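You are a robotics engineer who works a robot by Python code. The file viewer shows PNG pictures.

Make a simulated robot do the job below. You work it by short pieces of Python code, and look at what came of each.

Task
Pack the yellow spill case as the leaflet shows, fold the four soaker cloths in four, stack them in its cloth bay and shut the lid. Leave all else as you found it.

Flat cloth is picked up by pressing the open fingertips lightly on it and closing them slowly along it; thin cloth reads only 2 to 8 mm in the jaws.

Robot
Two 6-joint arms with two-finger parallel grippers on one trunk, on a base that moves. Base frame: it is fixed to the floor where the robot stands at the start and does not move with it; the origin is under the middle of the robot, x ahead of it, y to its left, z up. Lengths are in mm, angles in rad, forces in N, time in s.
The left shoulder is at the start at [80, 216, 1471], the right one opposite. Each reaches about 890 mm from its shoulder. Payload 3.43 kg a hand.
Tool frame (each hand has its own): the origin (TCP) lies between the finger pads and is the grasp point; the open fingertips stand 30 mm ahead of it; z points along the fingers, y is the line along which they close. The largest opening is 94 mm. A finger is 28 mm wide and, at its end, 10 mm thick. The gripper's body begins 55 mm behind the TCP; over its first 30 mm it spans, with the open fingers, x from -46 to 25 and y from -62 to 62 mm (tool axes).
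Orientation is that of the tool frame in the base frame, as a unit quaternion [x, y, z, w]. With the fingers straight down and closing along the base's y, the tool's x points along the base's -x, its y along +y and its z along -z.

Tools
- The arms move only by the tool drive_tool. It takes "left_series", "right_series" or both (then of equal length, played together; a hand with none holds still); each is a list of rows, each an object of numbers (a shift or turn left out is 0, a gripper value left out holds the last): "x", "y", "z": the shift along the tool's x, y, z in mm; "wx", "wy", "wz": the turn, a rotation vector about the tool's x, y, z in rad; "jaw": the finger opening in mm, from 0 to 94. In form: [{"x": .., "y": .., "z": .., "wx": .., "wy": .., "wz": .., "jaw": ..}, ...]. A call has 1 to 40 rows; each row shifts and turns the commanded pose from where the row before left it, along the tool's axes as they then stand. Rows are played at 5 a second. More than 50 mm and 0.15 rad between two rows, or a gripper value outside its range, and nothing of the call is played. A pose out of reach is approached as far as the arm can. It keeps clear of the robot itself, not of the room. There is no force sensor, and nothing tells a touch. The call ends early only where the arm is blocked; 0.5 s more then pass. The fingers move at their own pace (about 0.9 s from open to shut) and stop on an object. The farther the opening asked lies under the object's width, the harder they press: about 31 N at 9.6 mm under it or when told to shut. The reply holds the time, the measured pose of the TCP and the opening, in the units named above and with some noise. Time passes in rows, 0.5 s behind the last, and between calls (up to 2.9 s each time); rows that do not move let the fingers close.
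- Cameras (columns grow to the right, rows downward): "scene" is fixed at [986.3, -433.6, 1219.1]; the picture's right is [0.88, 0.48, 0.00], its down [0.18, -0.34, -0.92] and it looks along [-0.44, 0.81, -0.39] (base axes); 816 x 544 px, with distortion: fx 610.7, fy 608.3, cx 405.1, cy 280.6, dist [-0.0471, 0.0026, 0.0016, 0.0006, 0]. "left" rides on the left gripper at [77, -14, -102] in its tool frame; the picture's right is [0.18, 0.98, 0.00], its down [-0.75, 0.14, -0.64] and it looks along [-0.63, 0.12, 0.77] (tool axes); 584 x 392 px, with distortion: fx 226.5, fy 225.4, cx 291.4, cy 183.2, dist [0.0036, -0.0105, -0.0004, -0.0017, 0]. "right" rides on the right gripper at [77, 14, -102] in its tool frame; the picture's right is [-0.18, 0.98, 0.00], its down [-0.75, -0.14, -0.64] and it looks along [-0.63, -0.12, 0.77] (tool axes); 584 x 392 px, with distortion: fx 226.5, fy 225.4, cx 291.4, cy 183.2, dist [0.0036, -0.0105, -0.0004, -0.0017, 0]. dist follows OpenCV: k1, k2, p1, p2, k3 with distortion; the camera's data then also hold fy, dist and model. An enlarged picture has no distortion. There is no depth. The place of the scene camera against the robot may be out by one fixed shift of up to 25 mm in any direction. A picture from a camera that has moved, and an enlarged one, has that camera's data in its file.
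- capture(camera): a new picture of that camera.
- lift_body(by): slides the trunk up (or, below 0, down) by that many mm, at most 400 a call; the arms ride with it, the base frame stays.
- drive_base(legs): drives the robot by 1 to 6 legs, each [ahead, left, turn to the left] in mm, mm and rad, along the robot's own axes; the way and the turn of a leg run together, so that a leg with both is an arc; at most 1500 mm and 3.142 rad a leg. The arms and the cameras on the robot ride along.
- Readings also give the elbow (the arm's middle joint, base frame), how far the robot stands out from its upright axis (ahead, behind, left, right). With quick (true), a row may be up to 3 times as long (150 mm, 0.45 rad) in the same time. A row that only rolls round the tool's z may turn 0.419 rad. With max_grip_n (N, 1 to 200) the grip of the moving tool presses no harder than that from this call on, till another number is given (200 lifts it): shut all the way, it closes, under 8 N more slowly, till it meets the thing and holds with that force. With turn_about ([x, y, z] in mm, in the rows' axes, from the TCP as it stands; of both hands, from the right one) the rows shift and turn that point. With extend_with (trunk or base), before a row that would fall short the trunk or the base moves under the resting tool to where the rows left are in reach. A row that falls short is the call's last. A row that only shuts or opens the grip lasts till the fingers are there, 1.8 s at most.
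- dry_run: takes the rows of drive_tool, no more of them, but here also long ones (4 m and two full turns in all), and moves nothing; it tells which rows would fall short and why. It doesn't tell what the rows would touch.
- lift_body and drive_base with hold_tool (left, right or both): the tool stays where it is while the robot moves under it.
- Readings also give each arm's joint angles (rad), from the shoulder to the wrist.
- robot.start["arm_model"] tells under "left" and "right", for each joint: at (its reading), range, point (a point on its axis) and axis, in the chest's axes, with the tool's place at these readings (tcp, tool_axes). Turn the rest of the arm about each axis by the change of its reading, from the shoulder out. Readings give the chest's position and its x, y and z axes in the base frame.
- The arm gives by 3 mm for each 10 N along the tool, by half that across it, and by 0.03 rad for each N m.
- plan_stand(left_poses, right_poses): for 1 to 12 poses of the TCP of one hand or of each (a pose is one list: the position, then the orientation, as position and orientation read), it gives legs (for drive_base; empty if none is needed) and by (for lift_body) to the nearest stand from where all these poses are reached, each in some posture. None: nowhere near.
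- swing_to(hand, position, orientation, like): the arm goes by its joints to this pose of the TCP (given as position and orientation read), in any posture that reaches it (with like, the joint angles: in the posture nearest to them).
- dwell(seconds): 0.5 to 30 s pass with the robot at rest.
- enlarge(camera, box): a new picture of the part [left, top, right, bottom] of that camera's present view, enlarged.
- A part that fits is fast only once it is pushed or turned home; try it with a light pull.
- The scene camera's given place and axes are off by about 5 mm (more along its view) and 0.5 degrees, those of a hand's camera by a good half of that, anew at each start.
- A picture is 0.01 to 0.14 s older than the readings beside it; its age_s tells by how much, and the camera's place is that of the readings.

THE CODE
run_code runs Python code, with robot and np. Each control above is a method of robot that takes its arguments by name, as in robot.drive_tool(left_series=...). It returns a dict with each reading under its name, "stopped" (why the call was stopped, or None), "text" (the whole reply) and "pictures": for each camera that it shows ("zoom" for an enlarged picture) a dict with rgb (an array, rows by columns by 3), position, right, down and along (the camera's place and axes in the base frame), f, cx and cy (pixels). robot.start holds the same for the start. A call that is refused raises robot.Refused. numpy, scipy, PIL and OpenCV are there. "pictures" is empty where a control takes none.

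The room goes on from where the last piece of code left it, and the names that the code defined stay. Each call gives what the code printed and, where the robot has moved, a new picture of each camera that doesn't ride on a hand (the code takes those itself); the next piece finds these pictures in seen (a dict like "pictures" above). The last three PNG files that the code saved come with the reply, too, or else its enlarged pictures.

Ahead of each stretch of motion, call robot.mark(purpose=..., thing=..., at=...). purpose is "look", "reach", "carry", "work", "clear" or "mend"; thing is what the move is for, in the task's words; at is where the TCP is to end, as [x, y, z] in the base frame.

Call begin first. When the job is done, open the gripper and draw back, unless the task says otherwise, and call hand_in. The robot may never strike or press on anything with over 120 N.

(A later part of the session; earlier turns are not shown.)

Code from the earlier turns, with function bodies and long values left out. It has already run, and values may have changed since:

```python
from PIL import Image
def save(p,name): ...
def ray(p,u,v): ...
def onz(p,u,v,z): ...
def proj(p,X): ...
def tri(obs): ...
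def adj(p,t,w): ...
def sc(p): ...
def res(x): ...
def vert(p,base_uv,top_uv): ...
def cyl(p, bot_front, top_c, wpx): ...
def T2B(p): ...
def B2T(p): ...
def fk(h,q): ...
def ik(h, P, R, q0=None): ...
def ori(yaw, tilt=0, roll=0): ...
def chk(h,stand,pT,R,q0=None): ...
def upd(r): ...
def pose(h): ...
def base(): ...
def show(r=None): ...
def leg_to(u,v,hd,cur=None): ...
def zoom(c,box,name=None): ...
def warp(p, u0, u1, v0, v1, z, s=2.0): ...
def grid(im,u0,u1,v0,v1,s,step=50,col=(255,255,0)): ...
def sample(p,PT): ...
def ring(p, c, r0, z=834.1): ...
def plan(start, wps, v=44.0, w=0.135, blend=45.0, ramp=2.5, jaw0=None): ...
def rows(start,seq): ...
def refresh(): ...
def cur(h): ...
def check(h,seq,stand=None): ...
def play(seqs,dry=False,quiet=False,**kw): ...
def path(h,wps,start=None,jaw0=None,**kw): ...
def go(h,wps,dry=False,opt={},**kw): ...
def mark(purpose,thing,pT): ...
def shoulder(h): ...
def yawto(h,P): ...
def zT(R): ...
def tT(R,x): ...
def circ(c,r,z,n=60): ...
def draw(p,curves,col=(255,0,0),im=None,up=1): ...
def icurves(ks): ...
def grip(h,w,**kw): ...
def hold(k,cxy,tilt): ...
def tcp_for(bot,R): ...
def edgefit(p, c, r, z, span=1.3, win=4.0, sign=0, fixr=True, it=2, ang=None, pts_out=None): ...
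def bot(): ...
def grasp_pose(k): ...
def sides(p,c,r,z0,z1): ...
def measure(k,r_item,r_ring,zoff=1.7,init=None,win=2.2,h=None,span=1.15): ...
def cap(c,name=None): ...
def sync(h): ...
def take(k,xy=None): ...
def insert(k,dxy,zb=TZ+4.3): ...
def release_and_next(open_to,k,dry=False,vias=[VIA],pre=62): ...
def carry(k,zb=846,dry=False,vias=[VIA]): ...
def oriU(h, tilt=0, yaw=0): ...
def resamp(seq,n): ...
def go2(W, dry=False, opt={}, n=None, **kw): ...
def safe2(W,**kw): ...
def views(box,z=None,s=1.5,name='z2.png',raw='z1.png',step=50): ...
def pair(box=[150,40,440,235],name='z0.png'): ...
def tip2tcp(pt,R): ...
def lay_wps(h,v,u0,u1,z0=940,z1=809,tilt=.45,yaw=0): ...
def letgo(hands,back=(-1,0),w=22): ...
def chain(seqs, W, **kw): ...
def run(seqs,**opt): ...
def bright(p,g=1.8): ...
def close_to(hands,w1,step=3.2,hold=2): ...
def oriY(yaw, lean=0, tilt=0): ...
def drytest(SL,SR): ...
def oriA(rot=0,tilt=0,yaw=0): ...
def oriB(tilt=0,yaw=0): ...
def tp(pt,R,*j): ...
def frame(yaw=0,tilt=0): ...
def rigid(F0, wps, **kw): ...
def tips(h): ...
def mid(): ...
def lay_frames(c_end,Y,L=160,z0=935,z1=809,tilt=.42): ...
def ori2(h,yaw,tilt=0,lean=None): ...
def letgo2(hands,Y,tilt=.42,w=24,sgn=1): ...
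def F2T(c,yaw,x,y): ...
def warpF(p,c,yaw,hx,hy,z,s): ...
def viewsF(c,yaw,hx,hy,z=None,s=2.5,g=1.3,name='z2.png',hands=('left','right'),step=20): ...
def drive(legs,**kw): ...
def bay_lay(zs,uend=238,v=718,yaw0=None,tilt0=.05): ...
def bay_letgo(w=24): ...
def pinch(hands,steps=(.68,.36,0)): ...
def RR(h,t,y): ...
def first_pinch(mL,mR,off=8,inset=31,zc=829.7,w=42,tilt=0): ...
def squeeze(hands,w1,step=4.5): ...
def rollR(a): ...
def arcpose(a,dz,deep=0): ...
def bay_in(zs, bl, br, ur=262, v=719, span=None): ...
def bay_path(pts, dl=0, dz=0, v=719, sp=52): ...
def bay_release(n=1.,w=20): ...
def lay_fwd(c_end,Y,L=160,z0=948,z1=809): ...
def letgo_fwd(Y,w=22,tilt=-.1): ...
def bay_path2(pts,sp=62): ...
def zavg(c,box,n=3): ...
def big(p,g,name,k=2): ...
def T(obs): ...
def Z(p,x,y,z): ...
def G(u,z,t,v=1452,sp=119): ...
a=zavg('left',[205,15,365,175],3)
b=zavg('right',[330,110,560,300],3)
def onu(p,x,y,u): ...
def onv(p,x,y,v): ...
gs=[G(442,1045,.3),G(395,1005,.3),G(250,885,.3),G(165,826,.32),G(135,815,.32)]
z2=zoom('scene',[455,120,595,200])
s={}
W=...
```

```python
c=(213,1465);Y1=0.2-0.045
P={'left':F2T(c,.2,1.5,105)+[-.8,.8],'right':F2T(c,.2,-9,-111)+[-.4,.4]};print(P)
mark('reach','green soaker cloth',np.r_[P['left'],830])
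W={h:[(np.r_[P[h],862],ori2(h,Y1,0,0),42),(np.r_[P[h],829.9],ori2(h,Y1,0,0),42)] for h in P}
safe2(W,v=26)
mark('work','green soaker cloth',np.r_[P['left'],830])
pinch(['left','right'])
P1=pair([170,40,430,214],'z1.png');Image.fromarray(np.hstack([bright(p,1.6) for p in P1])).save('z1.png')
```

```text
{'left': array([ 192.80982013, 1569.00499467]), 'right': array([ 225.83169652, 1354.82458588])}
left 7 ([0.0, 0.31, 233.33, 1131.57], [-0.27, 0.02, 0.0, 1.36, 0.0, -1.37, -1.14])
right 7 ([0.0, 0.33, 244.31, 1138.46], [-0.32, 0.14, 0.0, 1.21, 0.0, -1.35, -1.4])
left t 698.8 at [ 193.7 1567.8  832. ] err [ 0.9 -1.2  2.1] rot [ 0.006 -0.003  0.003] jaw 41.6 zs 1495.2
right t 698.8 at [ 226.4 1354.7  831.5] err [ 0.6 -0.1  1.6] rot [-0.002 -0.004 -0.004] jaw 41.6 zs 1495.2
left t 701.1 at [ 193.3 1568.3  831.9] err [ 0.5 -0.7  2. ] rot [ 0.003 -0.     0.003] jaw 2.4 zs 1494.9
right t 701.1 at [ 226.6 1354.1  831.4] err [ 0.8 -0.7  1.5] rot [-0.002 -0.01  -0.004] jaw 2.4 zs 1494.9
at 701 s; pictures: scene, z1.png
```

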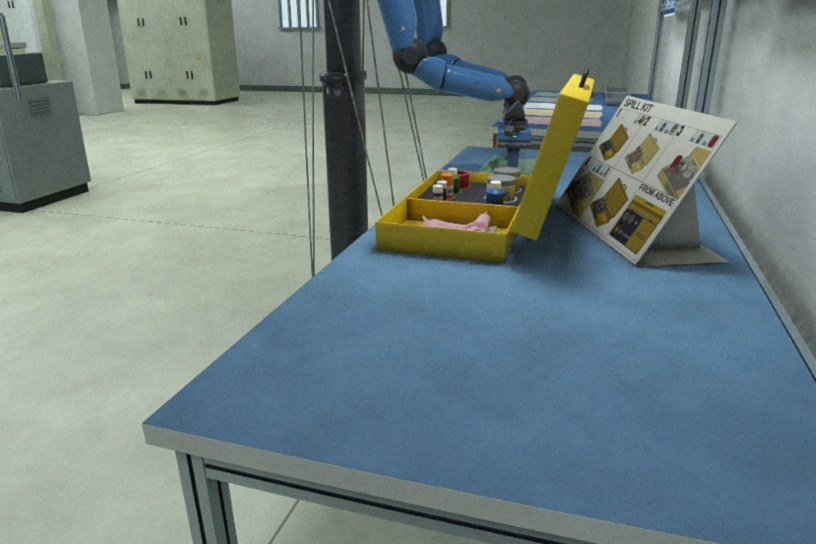

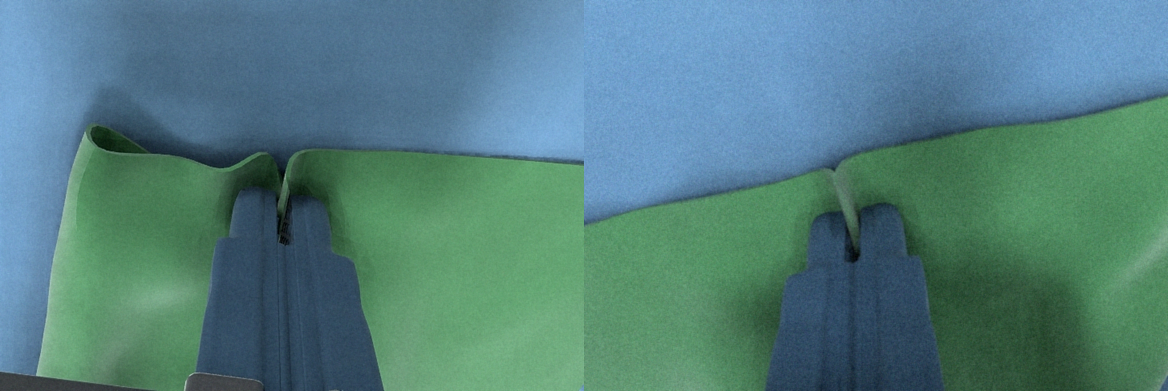

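```python
YA=-0.95;nA=np.array([np.cos(YA),np.sin(YA)]);c2=np.array([180,1495.]);cA=c2+56*nA
fr=lay_fwd(cA,YA,z0=952)
mark('work','green soaker cloth',[210,1643,982])
m=mid()
run(rigid((m,frame(Y1)),[(m+[-6,4,85],frame(Y1-.12)),fr[0]],v=30))
P1=pair([180,0,420,161],'z1.png');Image.fromarray(np.hstack([bright(p,1.6) for p in P1])).save('z1.png')
z2=zoom('scene',[435,85,555,175]);Image.fromarray(bright(z2,1.5)).save('z0.png')
```

```text
left 13 ([0.0, 0.15, 235.02, 1132.0], [-0.06, -0.0, 0.0, 1.86, 0.0, -1.86, -2.46])
right 13 ([0.0, 0.15, 218.13, 1130.76], [-1.02, -0.05, 0.0, 1.91, 0.0, -1.86, 0.4])
left t 704.1 at [ 207.8 1641.4  981.2] err [ 0.  -1.1 -0.8] rot [ 0.003 -0.003  0.001] jaw 2.4 zs 1494.9
right t 704.1 at [  31.2 1516.9  980.8] err [-0.   0.2 -1.2] rot [ 0.    -0.002 -0.003] jaw 2.4 zs 1494.9
at 705 s; pictures: scene, z1.png, z0.png
```

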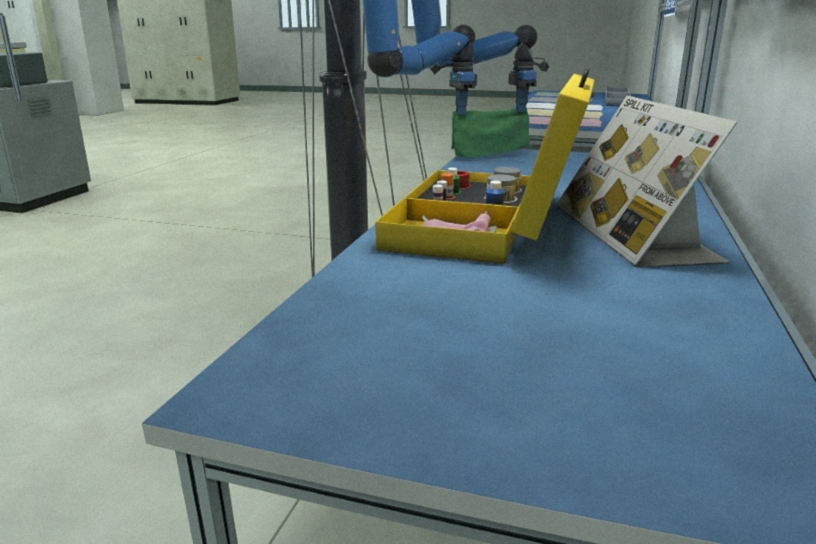

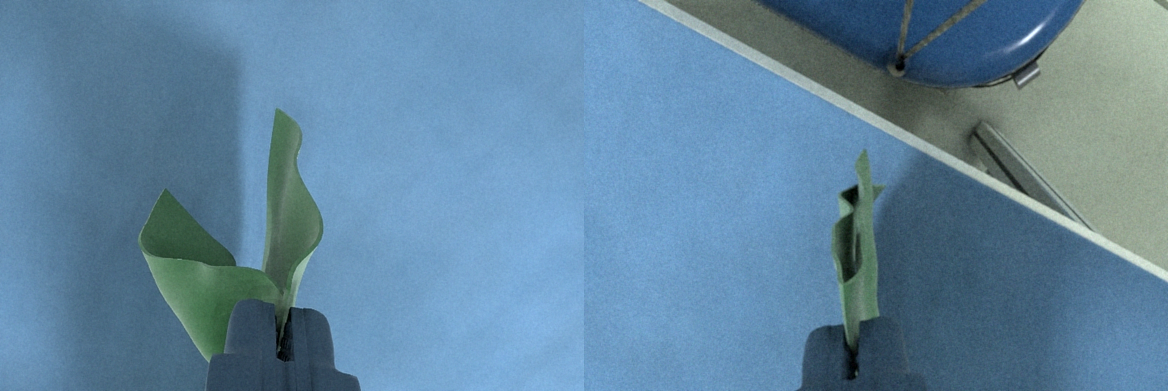

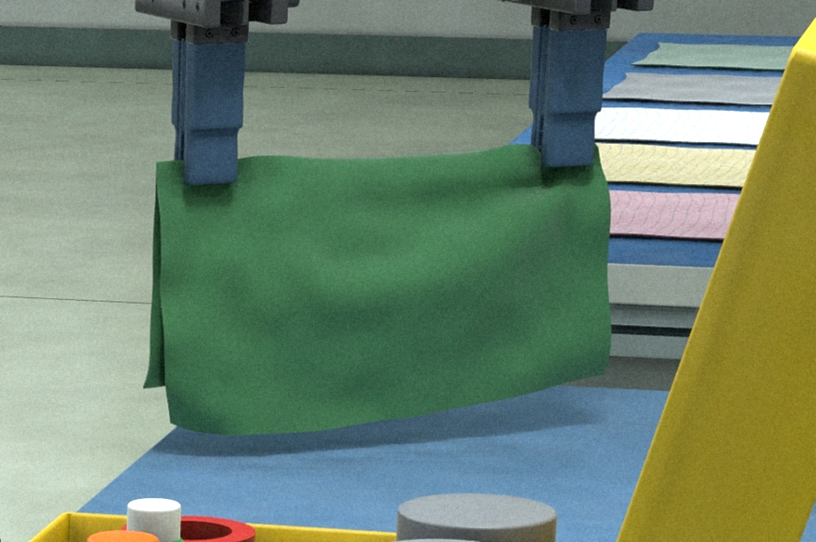

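```python
tl=tips('left');tA=np.array([-np.sin(YA),np.cos(YA)])
def loc(P): d=P-tl;return np.array([d[:2]@nA,d[:2]@tA,P[2]]).round(0)
zs_=sc(z2)
print('far corner L',loc(B2T(tri([(P1[0],276,108),(zs_,607,373)])[0])))
for nm,(x,y) in {'corner':(165,190),'bend':(140,245),'b2':(170,262),'b3':(235,266)}.items():
    print(nm,[loc(B2T(onz(P1[0],x,y,z_))).tolist() for z_ in(830,850,870,890,910,930)])
tl=tips('right')
print('R far',loc(B2T(tri([(P1[1],258,192),(zs_,171,423)])[0])),'R near',loc(B2T(tri([(P1[1],280,150),(zs_,143,388)])[0])))
a=zavg('left',[215,60,325,150],2);big(a,1.8,'z1.png')
```

```text
far corner L [ -5.  44. 833.]
corner [[-46.0, 4.0, 830.0], [-43.0, 10.0, 850.0], [-41.0, 16.0, 870.0], [-38.0, 22.0, 890.0], [-36.0, 28.0, 910.0], [-33.0, 33.0, 930.0]]
bend [[-56.0, -22.0, 830.0], [-52.0, -14.0, 850.0], [-49.0, -6.0, 870.0], [-46.0, 2.0, 890.0], [-43.0, 10.0, 910.0], [-39.0, 18.0, 930.0]]
b2 [[-42.0, -27.0, 830.0], [-39.0, -19.0, 850.0], [-37.0, -10.0, 870.0], [-35.0, -2.0, 890.0], [-33.0, 6.0, 910.0], [-31.0, 14.0, 930.0]]
b3 [[-11.0, -23.0, 830.0], [-11.0, -15.0, 850.0], [-12.0, -7.0, 870.0], [-12.0, 1.0, 890.0], [-12.0, 9.0, 910.0], [-12.0, 17.0, 930.0]]
R far [  3. -12. 823.] R near [ -9. -28. 840.]
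at 705 s; pictures: z1.png
```

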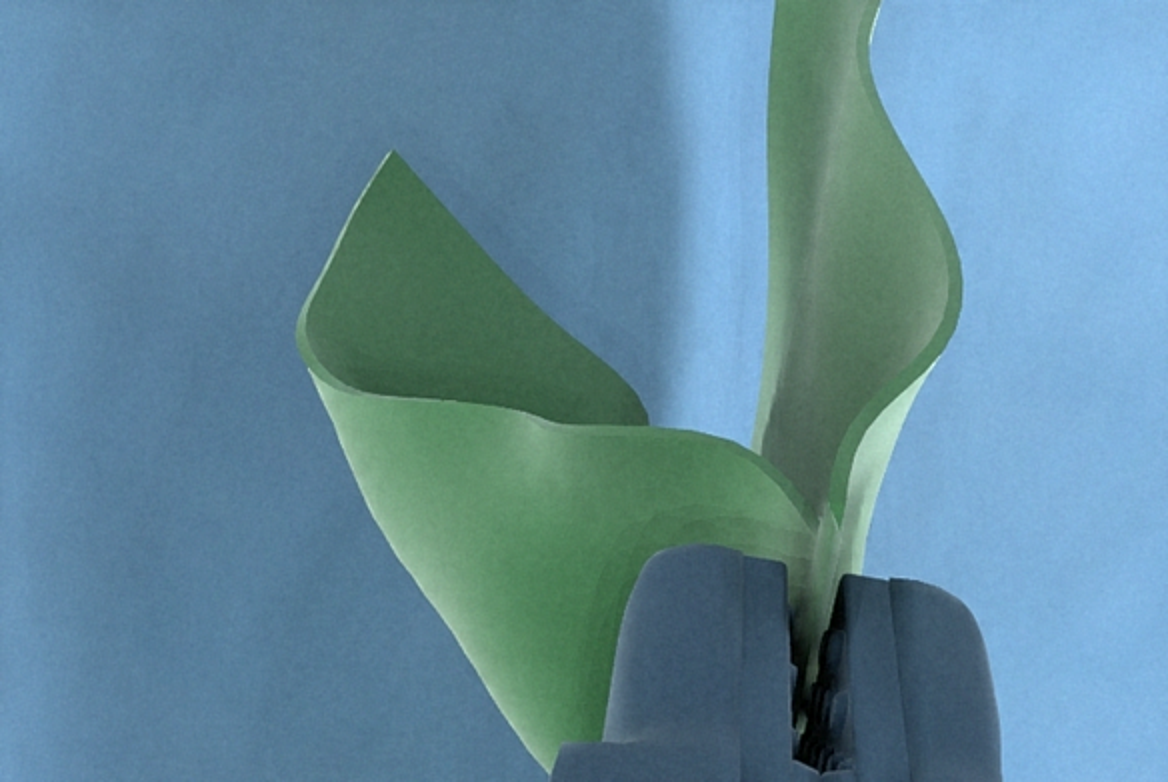

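```python
mark('work','green soaker cloth',[303,1512,839])
run(rigid((mid(),frame(YA)),fr[1:],v=20,blend=25))
Y2=YA+np.pi/2
s=letgo_fwd(YA);o=np.r_[c2-[180,1570],0]
W={'left':[(o+[265,1612,905],ori2('left',-.35,0,0),36),(o+[134,1634,900],ori2('left',Y2,0,0),42)],
   'right':[(o+[165,1460,905],ori2('right',-.35,0,0),36),(o+[208,1528,900],ori2('right',Y2,0,0),42)]}
mark('reach','green soaker cloth',o+[134,1634,900])
run(chain(s,W,v=36))
viewsF(c2,Y2,170,110,z=803,s=2.4,g=1.6)
Image.fromarray(np.hstack([bright(cap(h),1.4) for h in('left','right')])).save('z1.png')
```

```text
left 14 ([0.0, 0.16, 242.88, 1132.69], [-0.35, 0.5, 0.0, 0.7, -0.06, -1.28, -2.15])
right 14 ([0.0, 0.15, 219.42, 1130.76], [-0.45, -0.09, 0.0, 1.5, 0.1, -1.43, -0.18])
left t 708.1 at [ 303.  1508.9  838.6] err [ 0.4 -1.  -0.2] rot [-0.001 -0.004  0.004] jaw 2.4 zs 1494.9
right t 708.1 at [ 126.3 1383.9  838.5] err [ 0.3 -0.2 -0.4] rot [ 0.001 -0.004 -0.001] jaw 2.4 zs 1494.9
left 21 ([0.0, 0.4, 230.02, 1130.9], [-0.36, -0.17, 0.0, 1.77, 0.0, -1.6, -0.59])
right 21 ([0.0, 0.4, 227.9, 1130.76], [-0.56, 0.17, 0.0, 1.4, 0.0, -1.56, -1.63])
left t 712.8 at [ 134.8 1558.1  898.9] err [ 0.8 -0.9 -1.1] rot [0.    0.    0.004] jaw 42.0 zs 1494.9
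right t 712.8 at [ 208.3 1453.   899.3] err [ 0.3  0.  -0.7] rot [-0.001 -0.002 -0.005] jaw 44.4 zs 1494.9
at 713 s; pictures: scene, z2.png, z1.png
```

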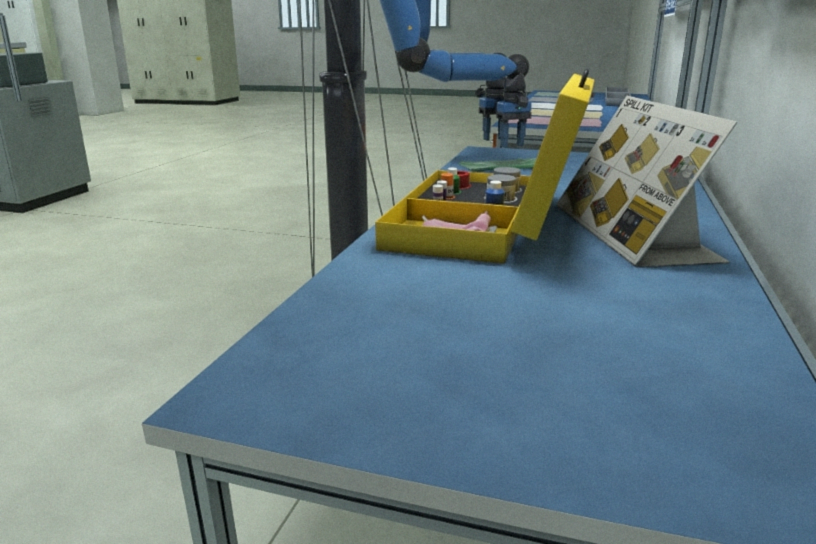

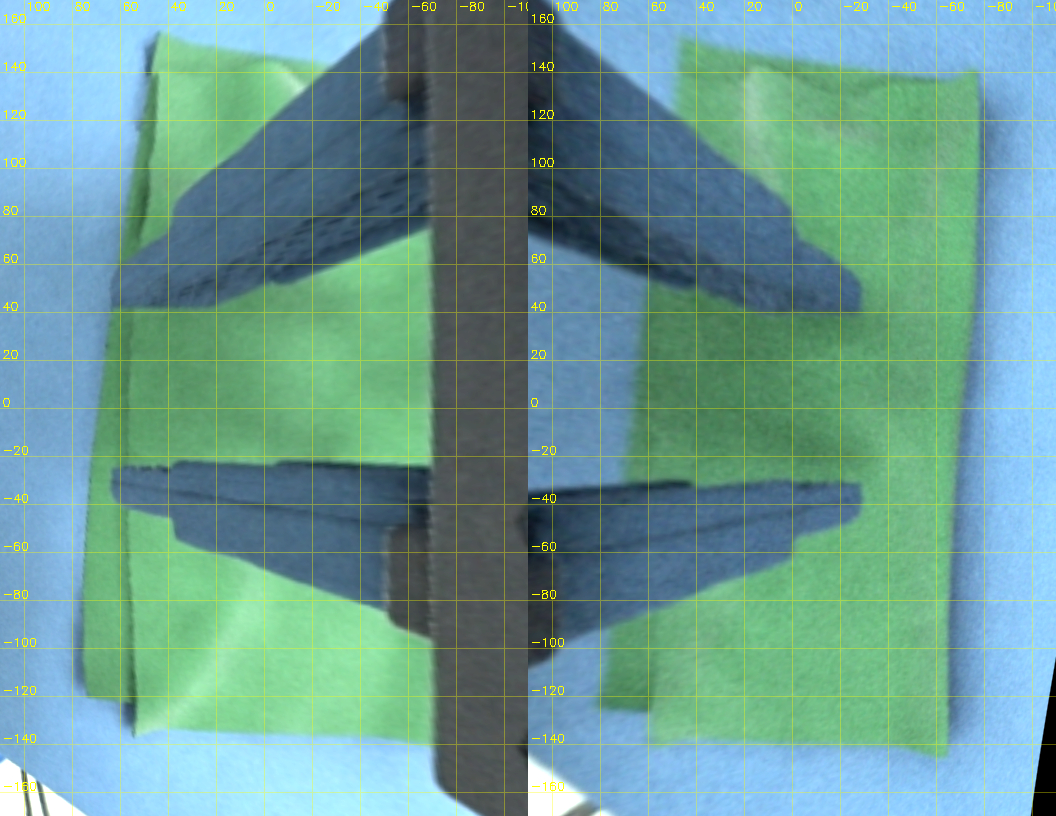

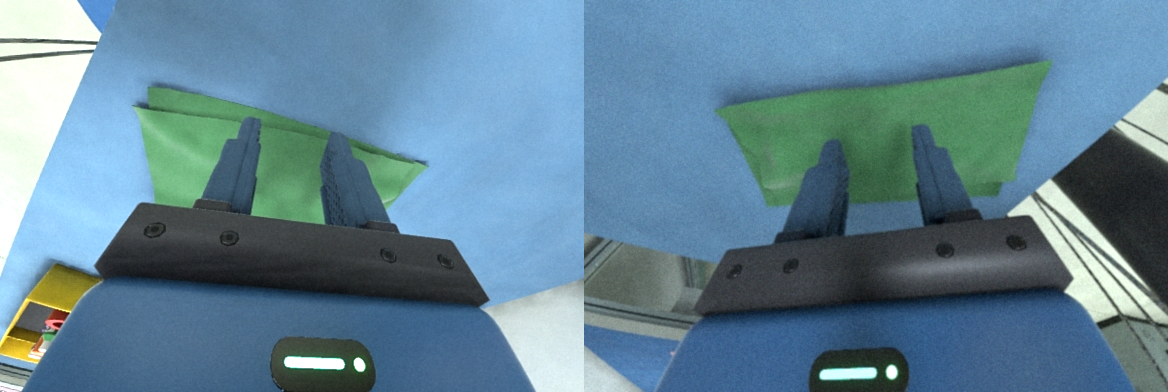

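```python
a=zavg('left',[350,130,440,215],3);b=zavg('right',[125,95,215,215],3);a2=zavg('left',[235,95,345,169],3)
Image.fromarray(np.hstack([bright(a,2.),bright(b,2.4)])).save('z1.png');big(a2,2.,'z2.png')
def locF(P): d=P[:2]-c2;return np.array([d@[np.cos(Y2),np.sin(Y2)],d@[-np.sin(Y2),np.cos(Y2)]]).round(1)
```

```text
at 713 s; pictures: z1.png, z2.png
```

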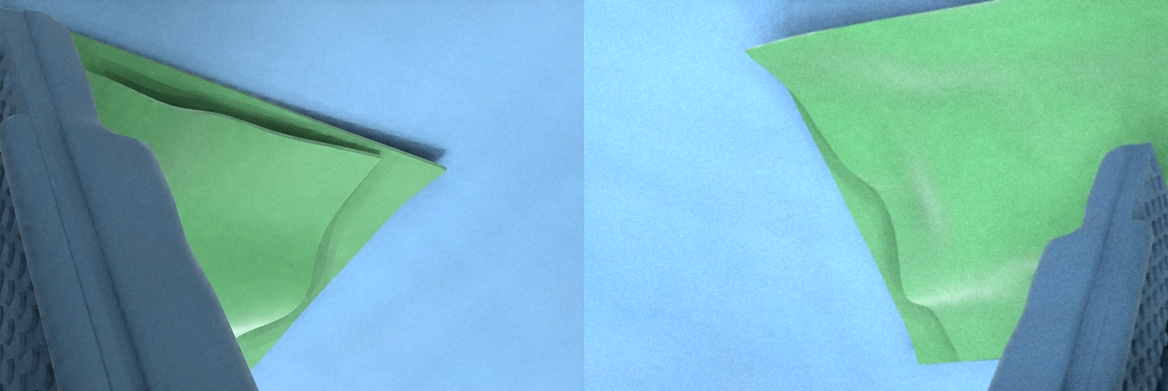

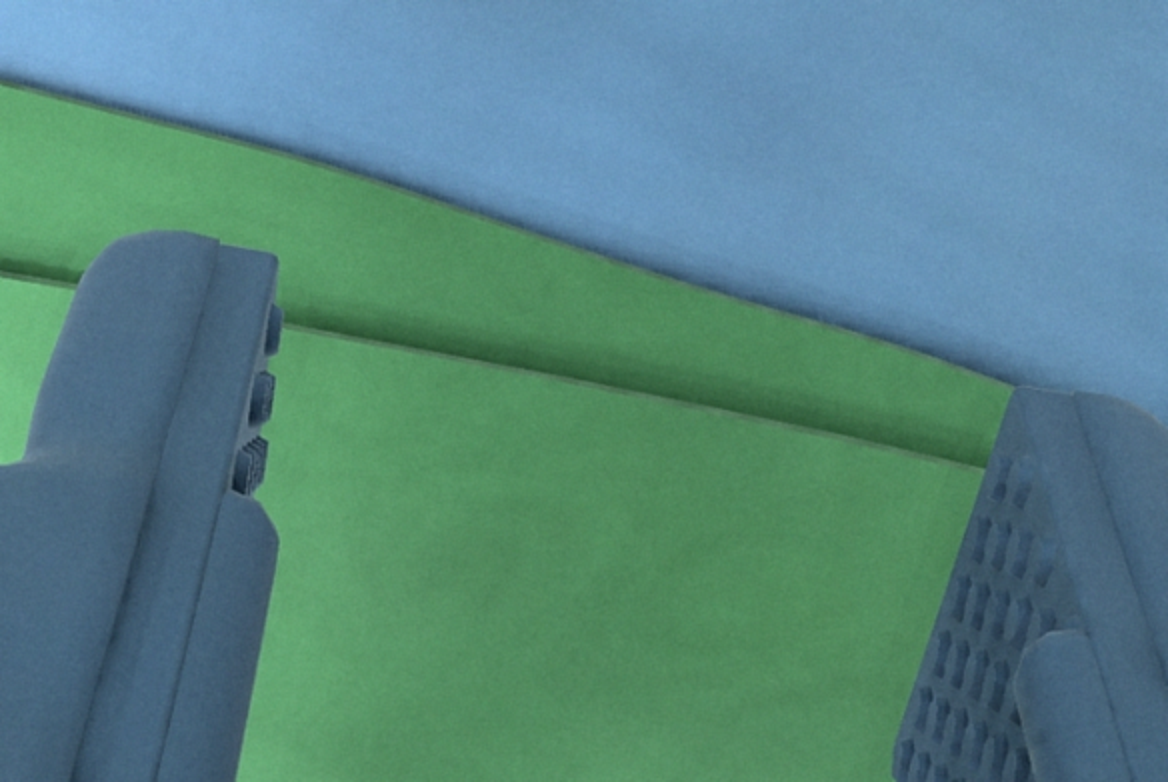

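```python
P={'left':np.r_[F2T(c2,Y2,2,73.7),829.7],'right':np.r_[F2T(c2,Y2,-5,-54),830.2]}
YY={'left':Y2-.01,'right':Y2-.05};JW={'left':42,'right':48}
mark('reach','green soaker cloth',P['left'])
W={h:[(P[h]+[0,0,25],ori2(h,YY[h],0,0),JW[h]),(P[h],ori2(h,YY[h],0,0),JW[h])] for h in P}
safe2(W,v=22)
print([locF(pose(h)[0]) for h in P])
P1=pair([180,60,420,221],'z1.png');Image.fromarray(np.hstack([bright(p,1.8) for p in P1])).save('z1.png')
```

```text
left 6 ([0.0, 0.42, 229.95, 1130.88], [-0.36, -0.12, 0.0, 1.5, 0.0, -1.38, -0.6])
right 6 ([0.0, 0.45, 230.19, 1143.93], [-0.56, 0.21, 0.0, 1.11, 0.0, -1.32, -1.59])
left t 714.3 at [ 140.2 1555.1  831.6] err [ 1.4 -1.   1.9] rot [-0.002 -0.003  0.005] jaw 42.0 zs 1495.2
right t 714.3 at [ 208.2 1448.3  832.1] err [0.8 0.1 1.9] rot [-0.004  0.001  0.   ] jaw 48.0 zs 1495.2
[array([ 2.6, 72.1]), array([ -4.3, -54.4])]
at 714 s; pictures: scene, z1.png
```

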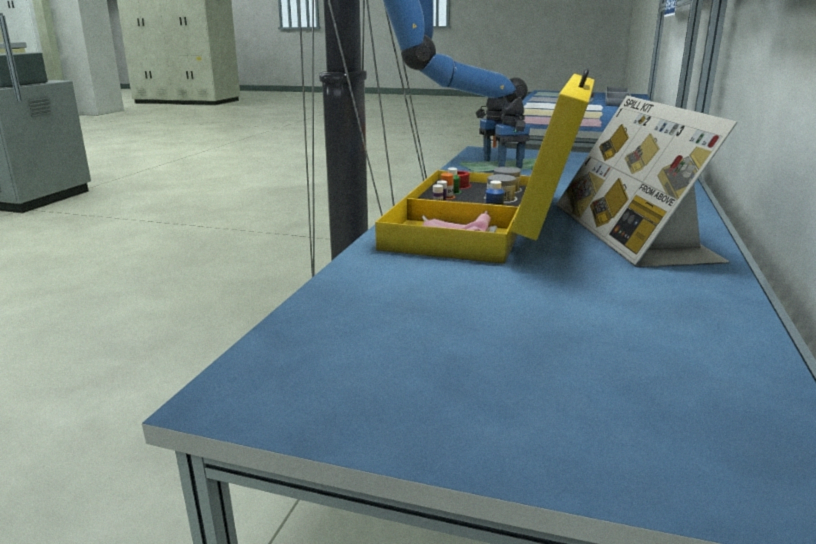

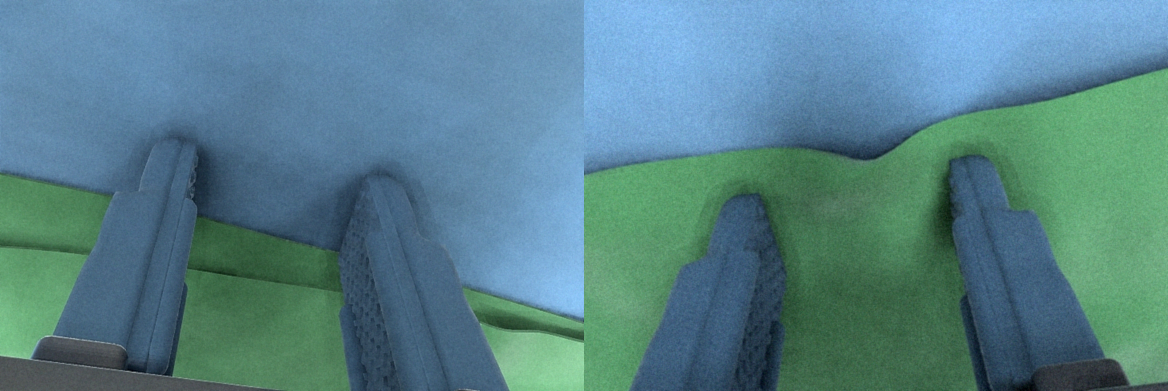

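```python
a=zavg('left',[300,125,380,200],3);big(a,2.6,'z1.png')
p,R=pose('left')
for nm,(x,y) in {'farfinger inner corner':(21,58.1),'farfinger outer':(21,86.1),'mid':(21,72.1)}.items():
    print(nm,(proj(a,T2B(np.r_[F2T(c2,Y2,2.6+x,y),801.6]))*2).round(0))
```

```text
farfinger inner corner [[323. 453.]]
farfinger outer [[436.  91.]]
mid [[376. 283.]]
at 714 s; pictures: z1.png
```

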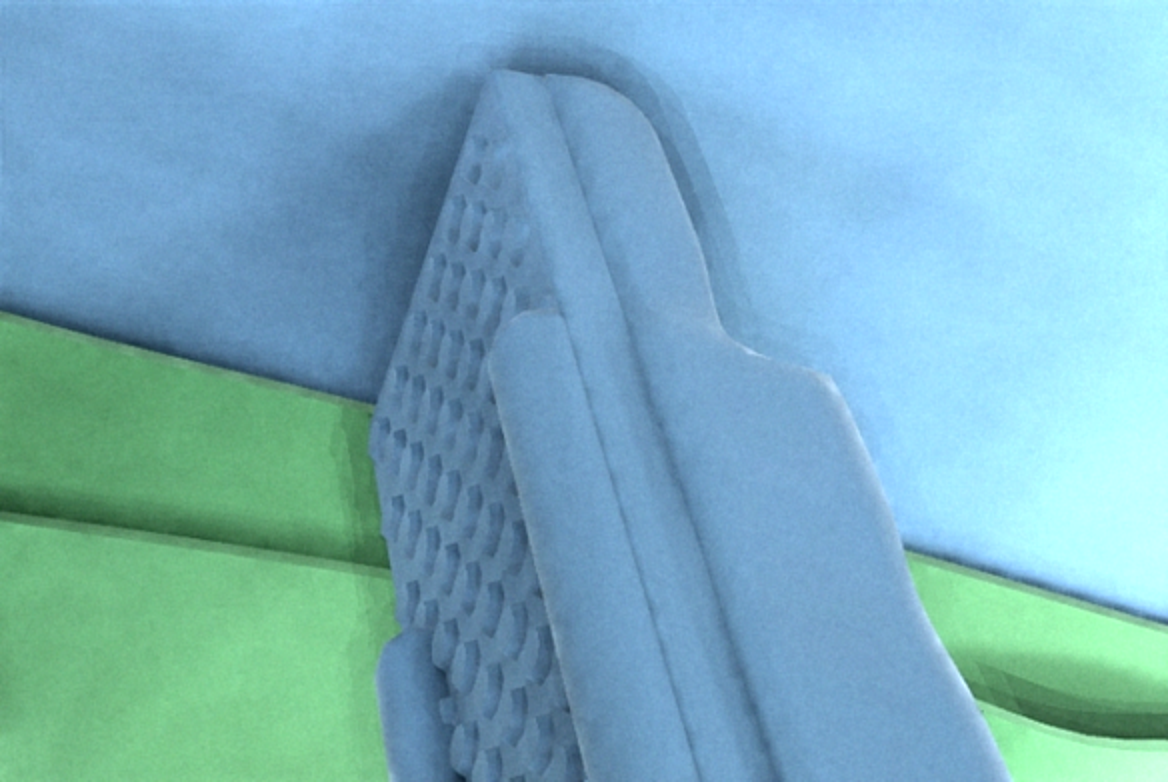

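```python
p,R=cur('left');t2=np.array([-np.sin(Y2),np.cos(Y2),0])
play({'left':[(p+[0,0,5],R,42),(p+[0,0,7]-t2*3.5,R,42),(p+[0,0,5]-t2*5.5,R,42),(p-t2*5.5,R,42),(p-t2*5.5,R,42)]})
print(locF(pose('left')[0]))
mark('work','green soaker cloth',cur('left')[0])
pinch(['left','right'])
P1=pair([200,60,400,194],'z1.png');Image.fromarray(np.hstack([bright(p,1.8) for p in P1])).save('z1.png')
```

```text
left t 715.4 at [ 142.8 1550.3  831.6] err [ 0.9 -1.3  1.9] rot [ 0.001 -0.003  0.005] jaw 42.0 zs 1495.0
[ 1.9 66.6]
left t 718.1 at [ 143.1 1550.8  831.5] err [ 1.1 -0.9  1.8] rot [-0.007 -0.01  -0.006] jaw 5.2 zs 1494.9
right t 718.1 at [ 207.9 1447.6  832. ] err [ 0.5 -0.6  1.8] rot [ 0.001 -0.006 -0.003] jaw 3.2 zs 1494.9
at 718 s; pictures: scene, z1.png
```

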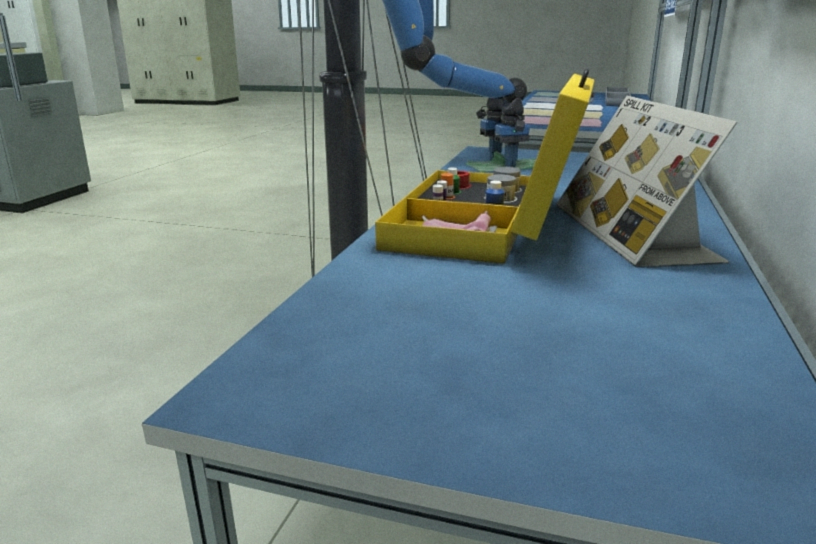

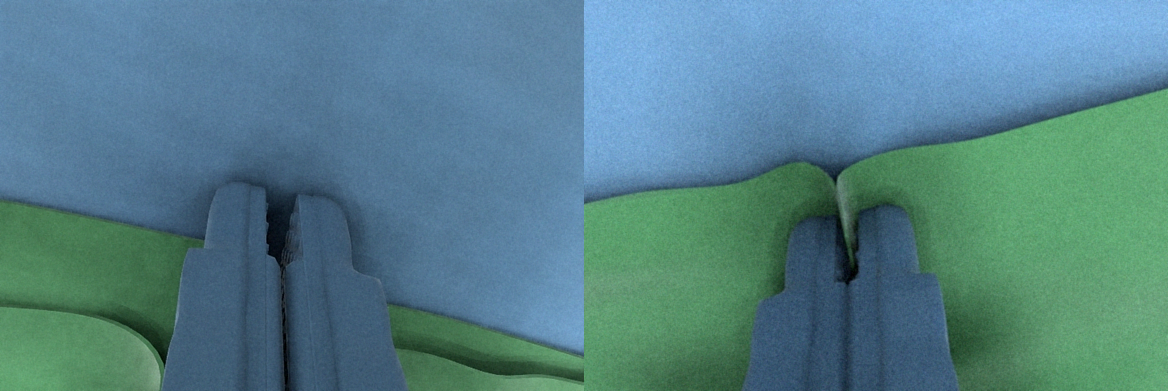

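```python
b0=base();mark('carry','green soaker cloth',[b0[0]+283,b0[1]+60,1005])
m=mid();d=tips('left')-tips('right');Yc=np.arctan2(-d[0],d[1]);print(Yc,np.linalg.norm(d))
run(rigid((m,frame(Yc)),[(m+[-4,0,90],frame(Yc-.05)),([118,1474,960],frame(.28,.03)),([b0[0]+285,b0[1]+4,975],frame(b0[2],.06))],v=26))
P1=pair([200,20,400,154],'z1.png');Image.fromarray(np.hstack([bright(p,1.7) for p in P1])).save('z1.png')
z2=zoom('scene',[405,75,525,165]);Image.fromarray(bright(z2,1.6)).save('z0.png')
```

```text
0.5635757168435171 122.40134803179248
left 12 ([0.0, 0.14, 229.86, 1130.85], [-0.67, -0.29, 0.0, 2.2, -0.04, -1.87, -0.87])
right 12 ([0.0, 0.13, 224.63, 1130.87], [-0.69, -0.27, 0.0, 2.19, -0.04, -1.87, -0.9])
left t 721.0 at [  60.5 1511.8 1003.9] err [ 0.5 -0.2 -0.8] rot [-0.002  0.001  0.002] jaw 2.0 zs 1494.9
right t 721.0 at [  60.4 1389.2 1004.8] err [ 0.5 -0.4 -0.4] rot [ 0.003 -0.003  0.001] jaw 3.2 zs 1494.9
at 722 s; pictures: scene, z1.png, z0.png
```

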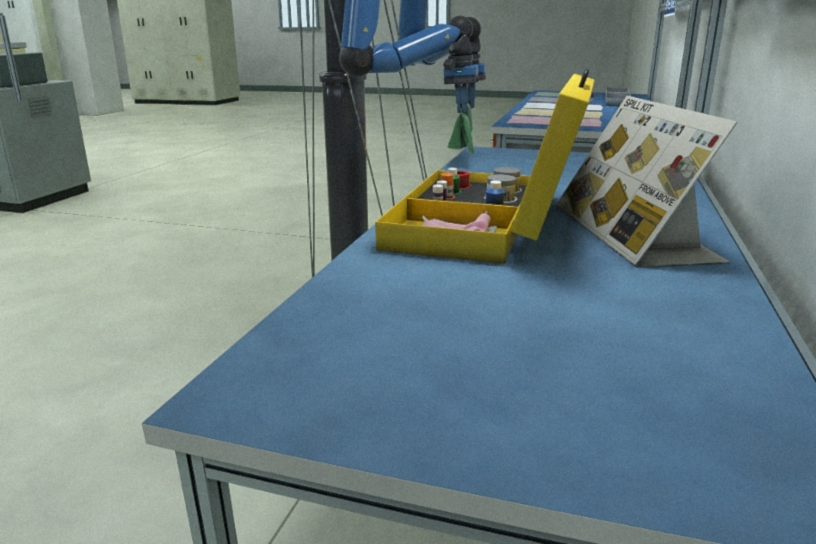

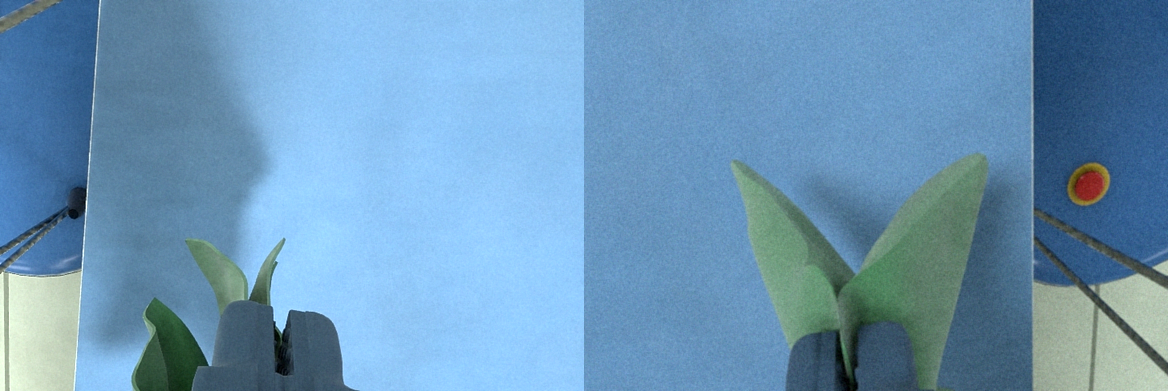

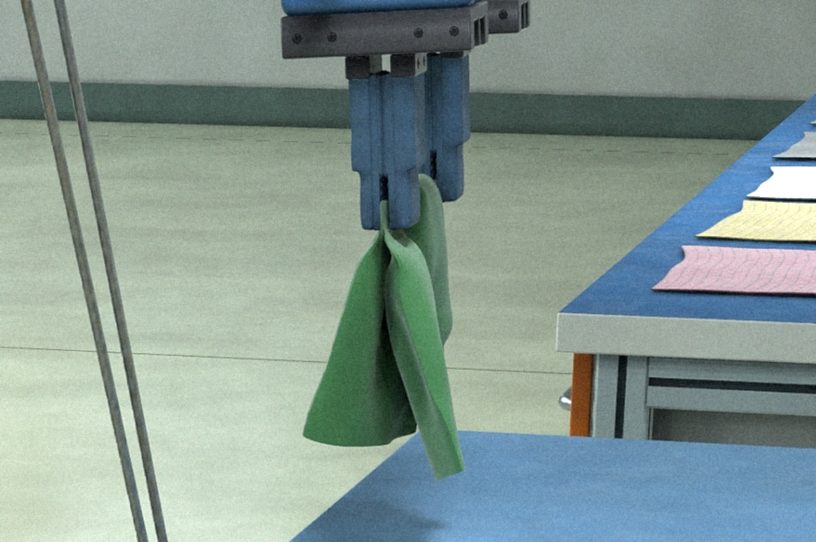

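```python
mark('carry','green soaker cloth',[-10,785,1005])
l1=leg_to(-292,1240,0.0);l2=leg_to(-292,728,0.0,cur=(-292,1240,0.0,0))
drive([l1,l2])
P1=[cap('left'),cap('right')];Image.fromarray(np.hstack([bright(p,1.3) for p in P1])).save('z1.png')
z2=zoom('scene',[290,135,520,275]);Image.fromarray(bright(z2,1.5)).save('z0.png')
```

```text
t 727.0 stopped None
left [ -15.7  804.8 1003.6] z [ 0.059 -0.002 -0.998] y [0.997 0.043 0.059] jaw 2.0 q [-0.672, -0.291, 0.0, 2.203, -0.037, -1.864, -0.86]
right [ -17.3  682.9 1004.6] z [ 0.062 -0.001 -0.998] y [-0.998  0.001 -0.062] jaw 3.2 q [-0.695, -0.283, 0.0, 2.199, -0.04, -1.866, -0.897]
base [-298.469  743.907   -0.01  1494.9  ]
at 727 s; pictures: scene, z1.png, z0.png
```

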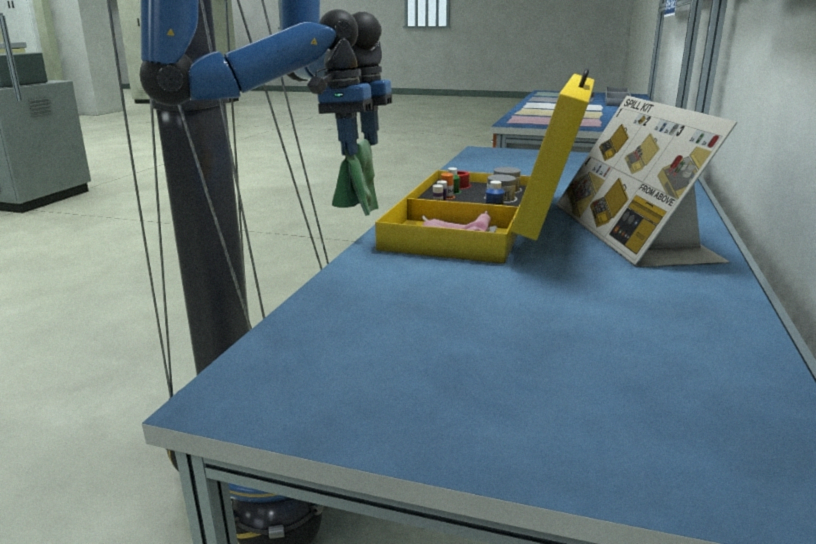

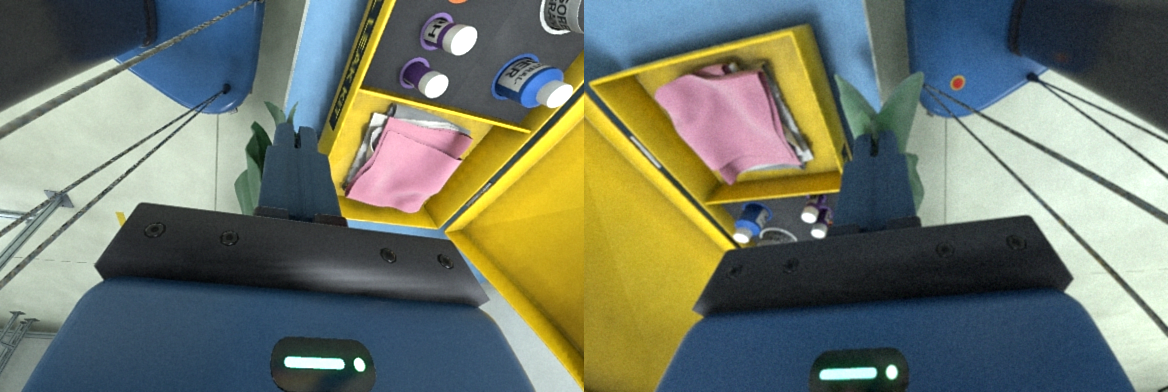

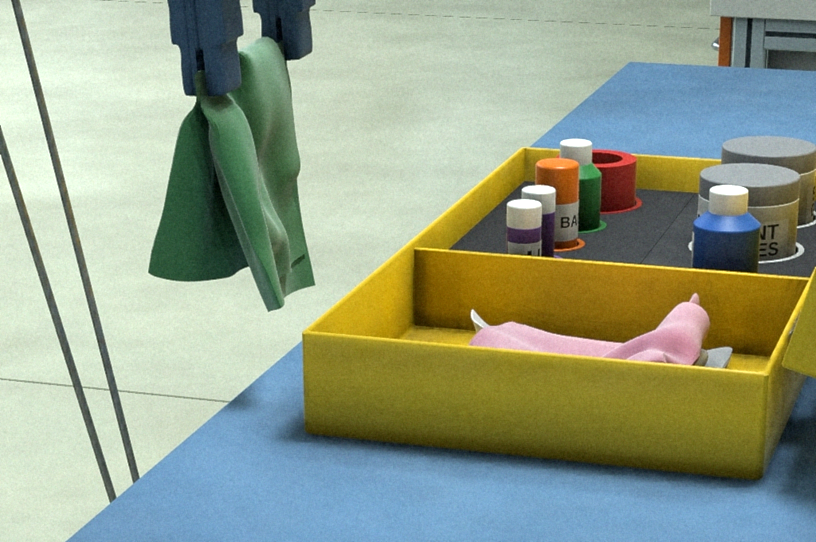

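```python
a=zavg('left',[335,90,485,225],3);b=zavg('right',[62,50,242,195],3)
big(a,1.35,'z1.png');big(b,1.6,'z2.png')
```

```text
at 727 s; pictures: z1.png, z2.png
```

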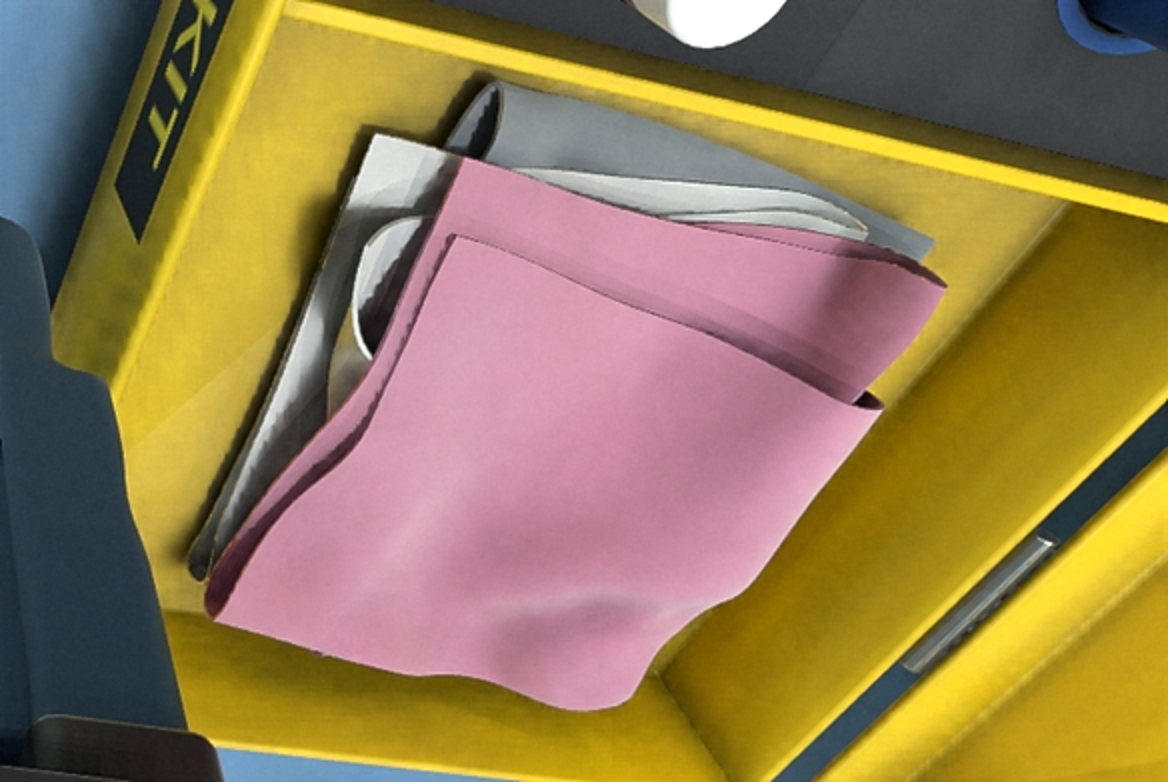

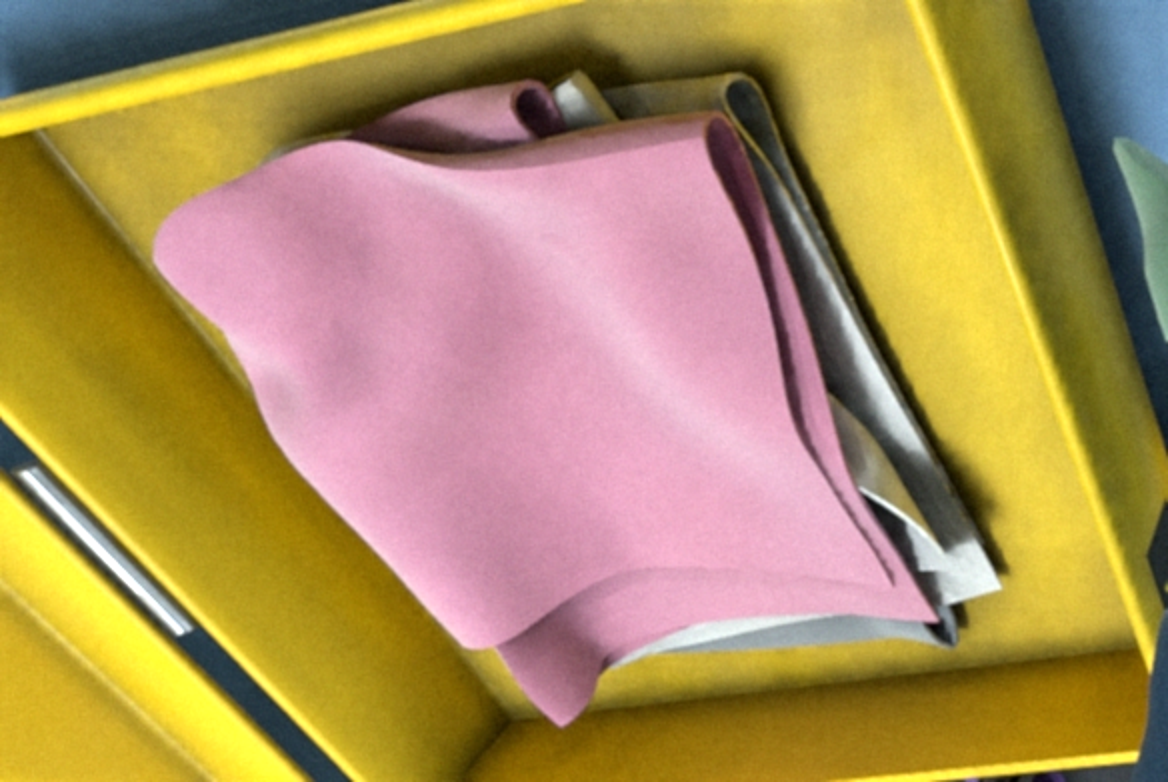

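```python
mark('carry','green soaker cloth',[256,791,897])
W=bay_path2([(55,732,966,.04),(148,730,960,.02),(205,730,905,0),(246,730,872,0),(256,730,868,0)],sp=61.5)
safe2(W,v=18,blend=20)
ps=views((40,330,600,840),z=848,s=2)
z2=zoom('scene',[370,150,530,270]);Image.fromarray(bright(z2,1.4)).save('z0.png')
```

```text
left 20 ([0.0, 0.13, 227.48, 1130.91], [-0.33, 0.46, 0.0, 0.97, 0.0, -1.42, -1.23])
right 20 ([0.0, 0.13, 228.86, 1130.76], [-0.3, 0.44, 0.0, 0.99, 0.0, -1.43, -1.28])
left t 731.4 at [256.1 789.8 898. ] err [ 0.1 -1.7 -0. ] rot [-0.    -0.003 -0.002] jaw 2.0 zs 1494.9
right t 731.4 at [256.6 667.  898.6] err [ 0.6 -1.5  0.6] rot [ 0.004 -0.005  0.003] jaw 3.2 zs 1494.9
at 731 s; pictures: scene, z1.png, z2.png, z0.png
```

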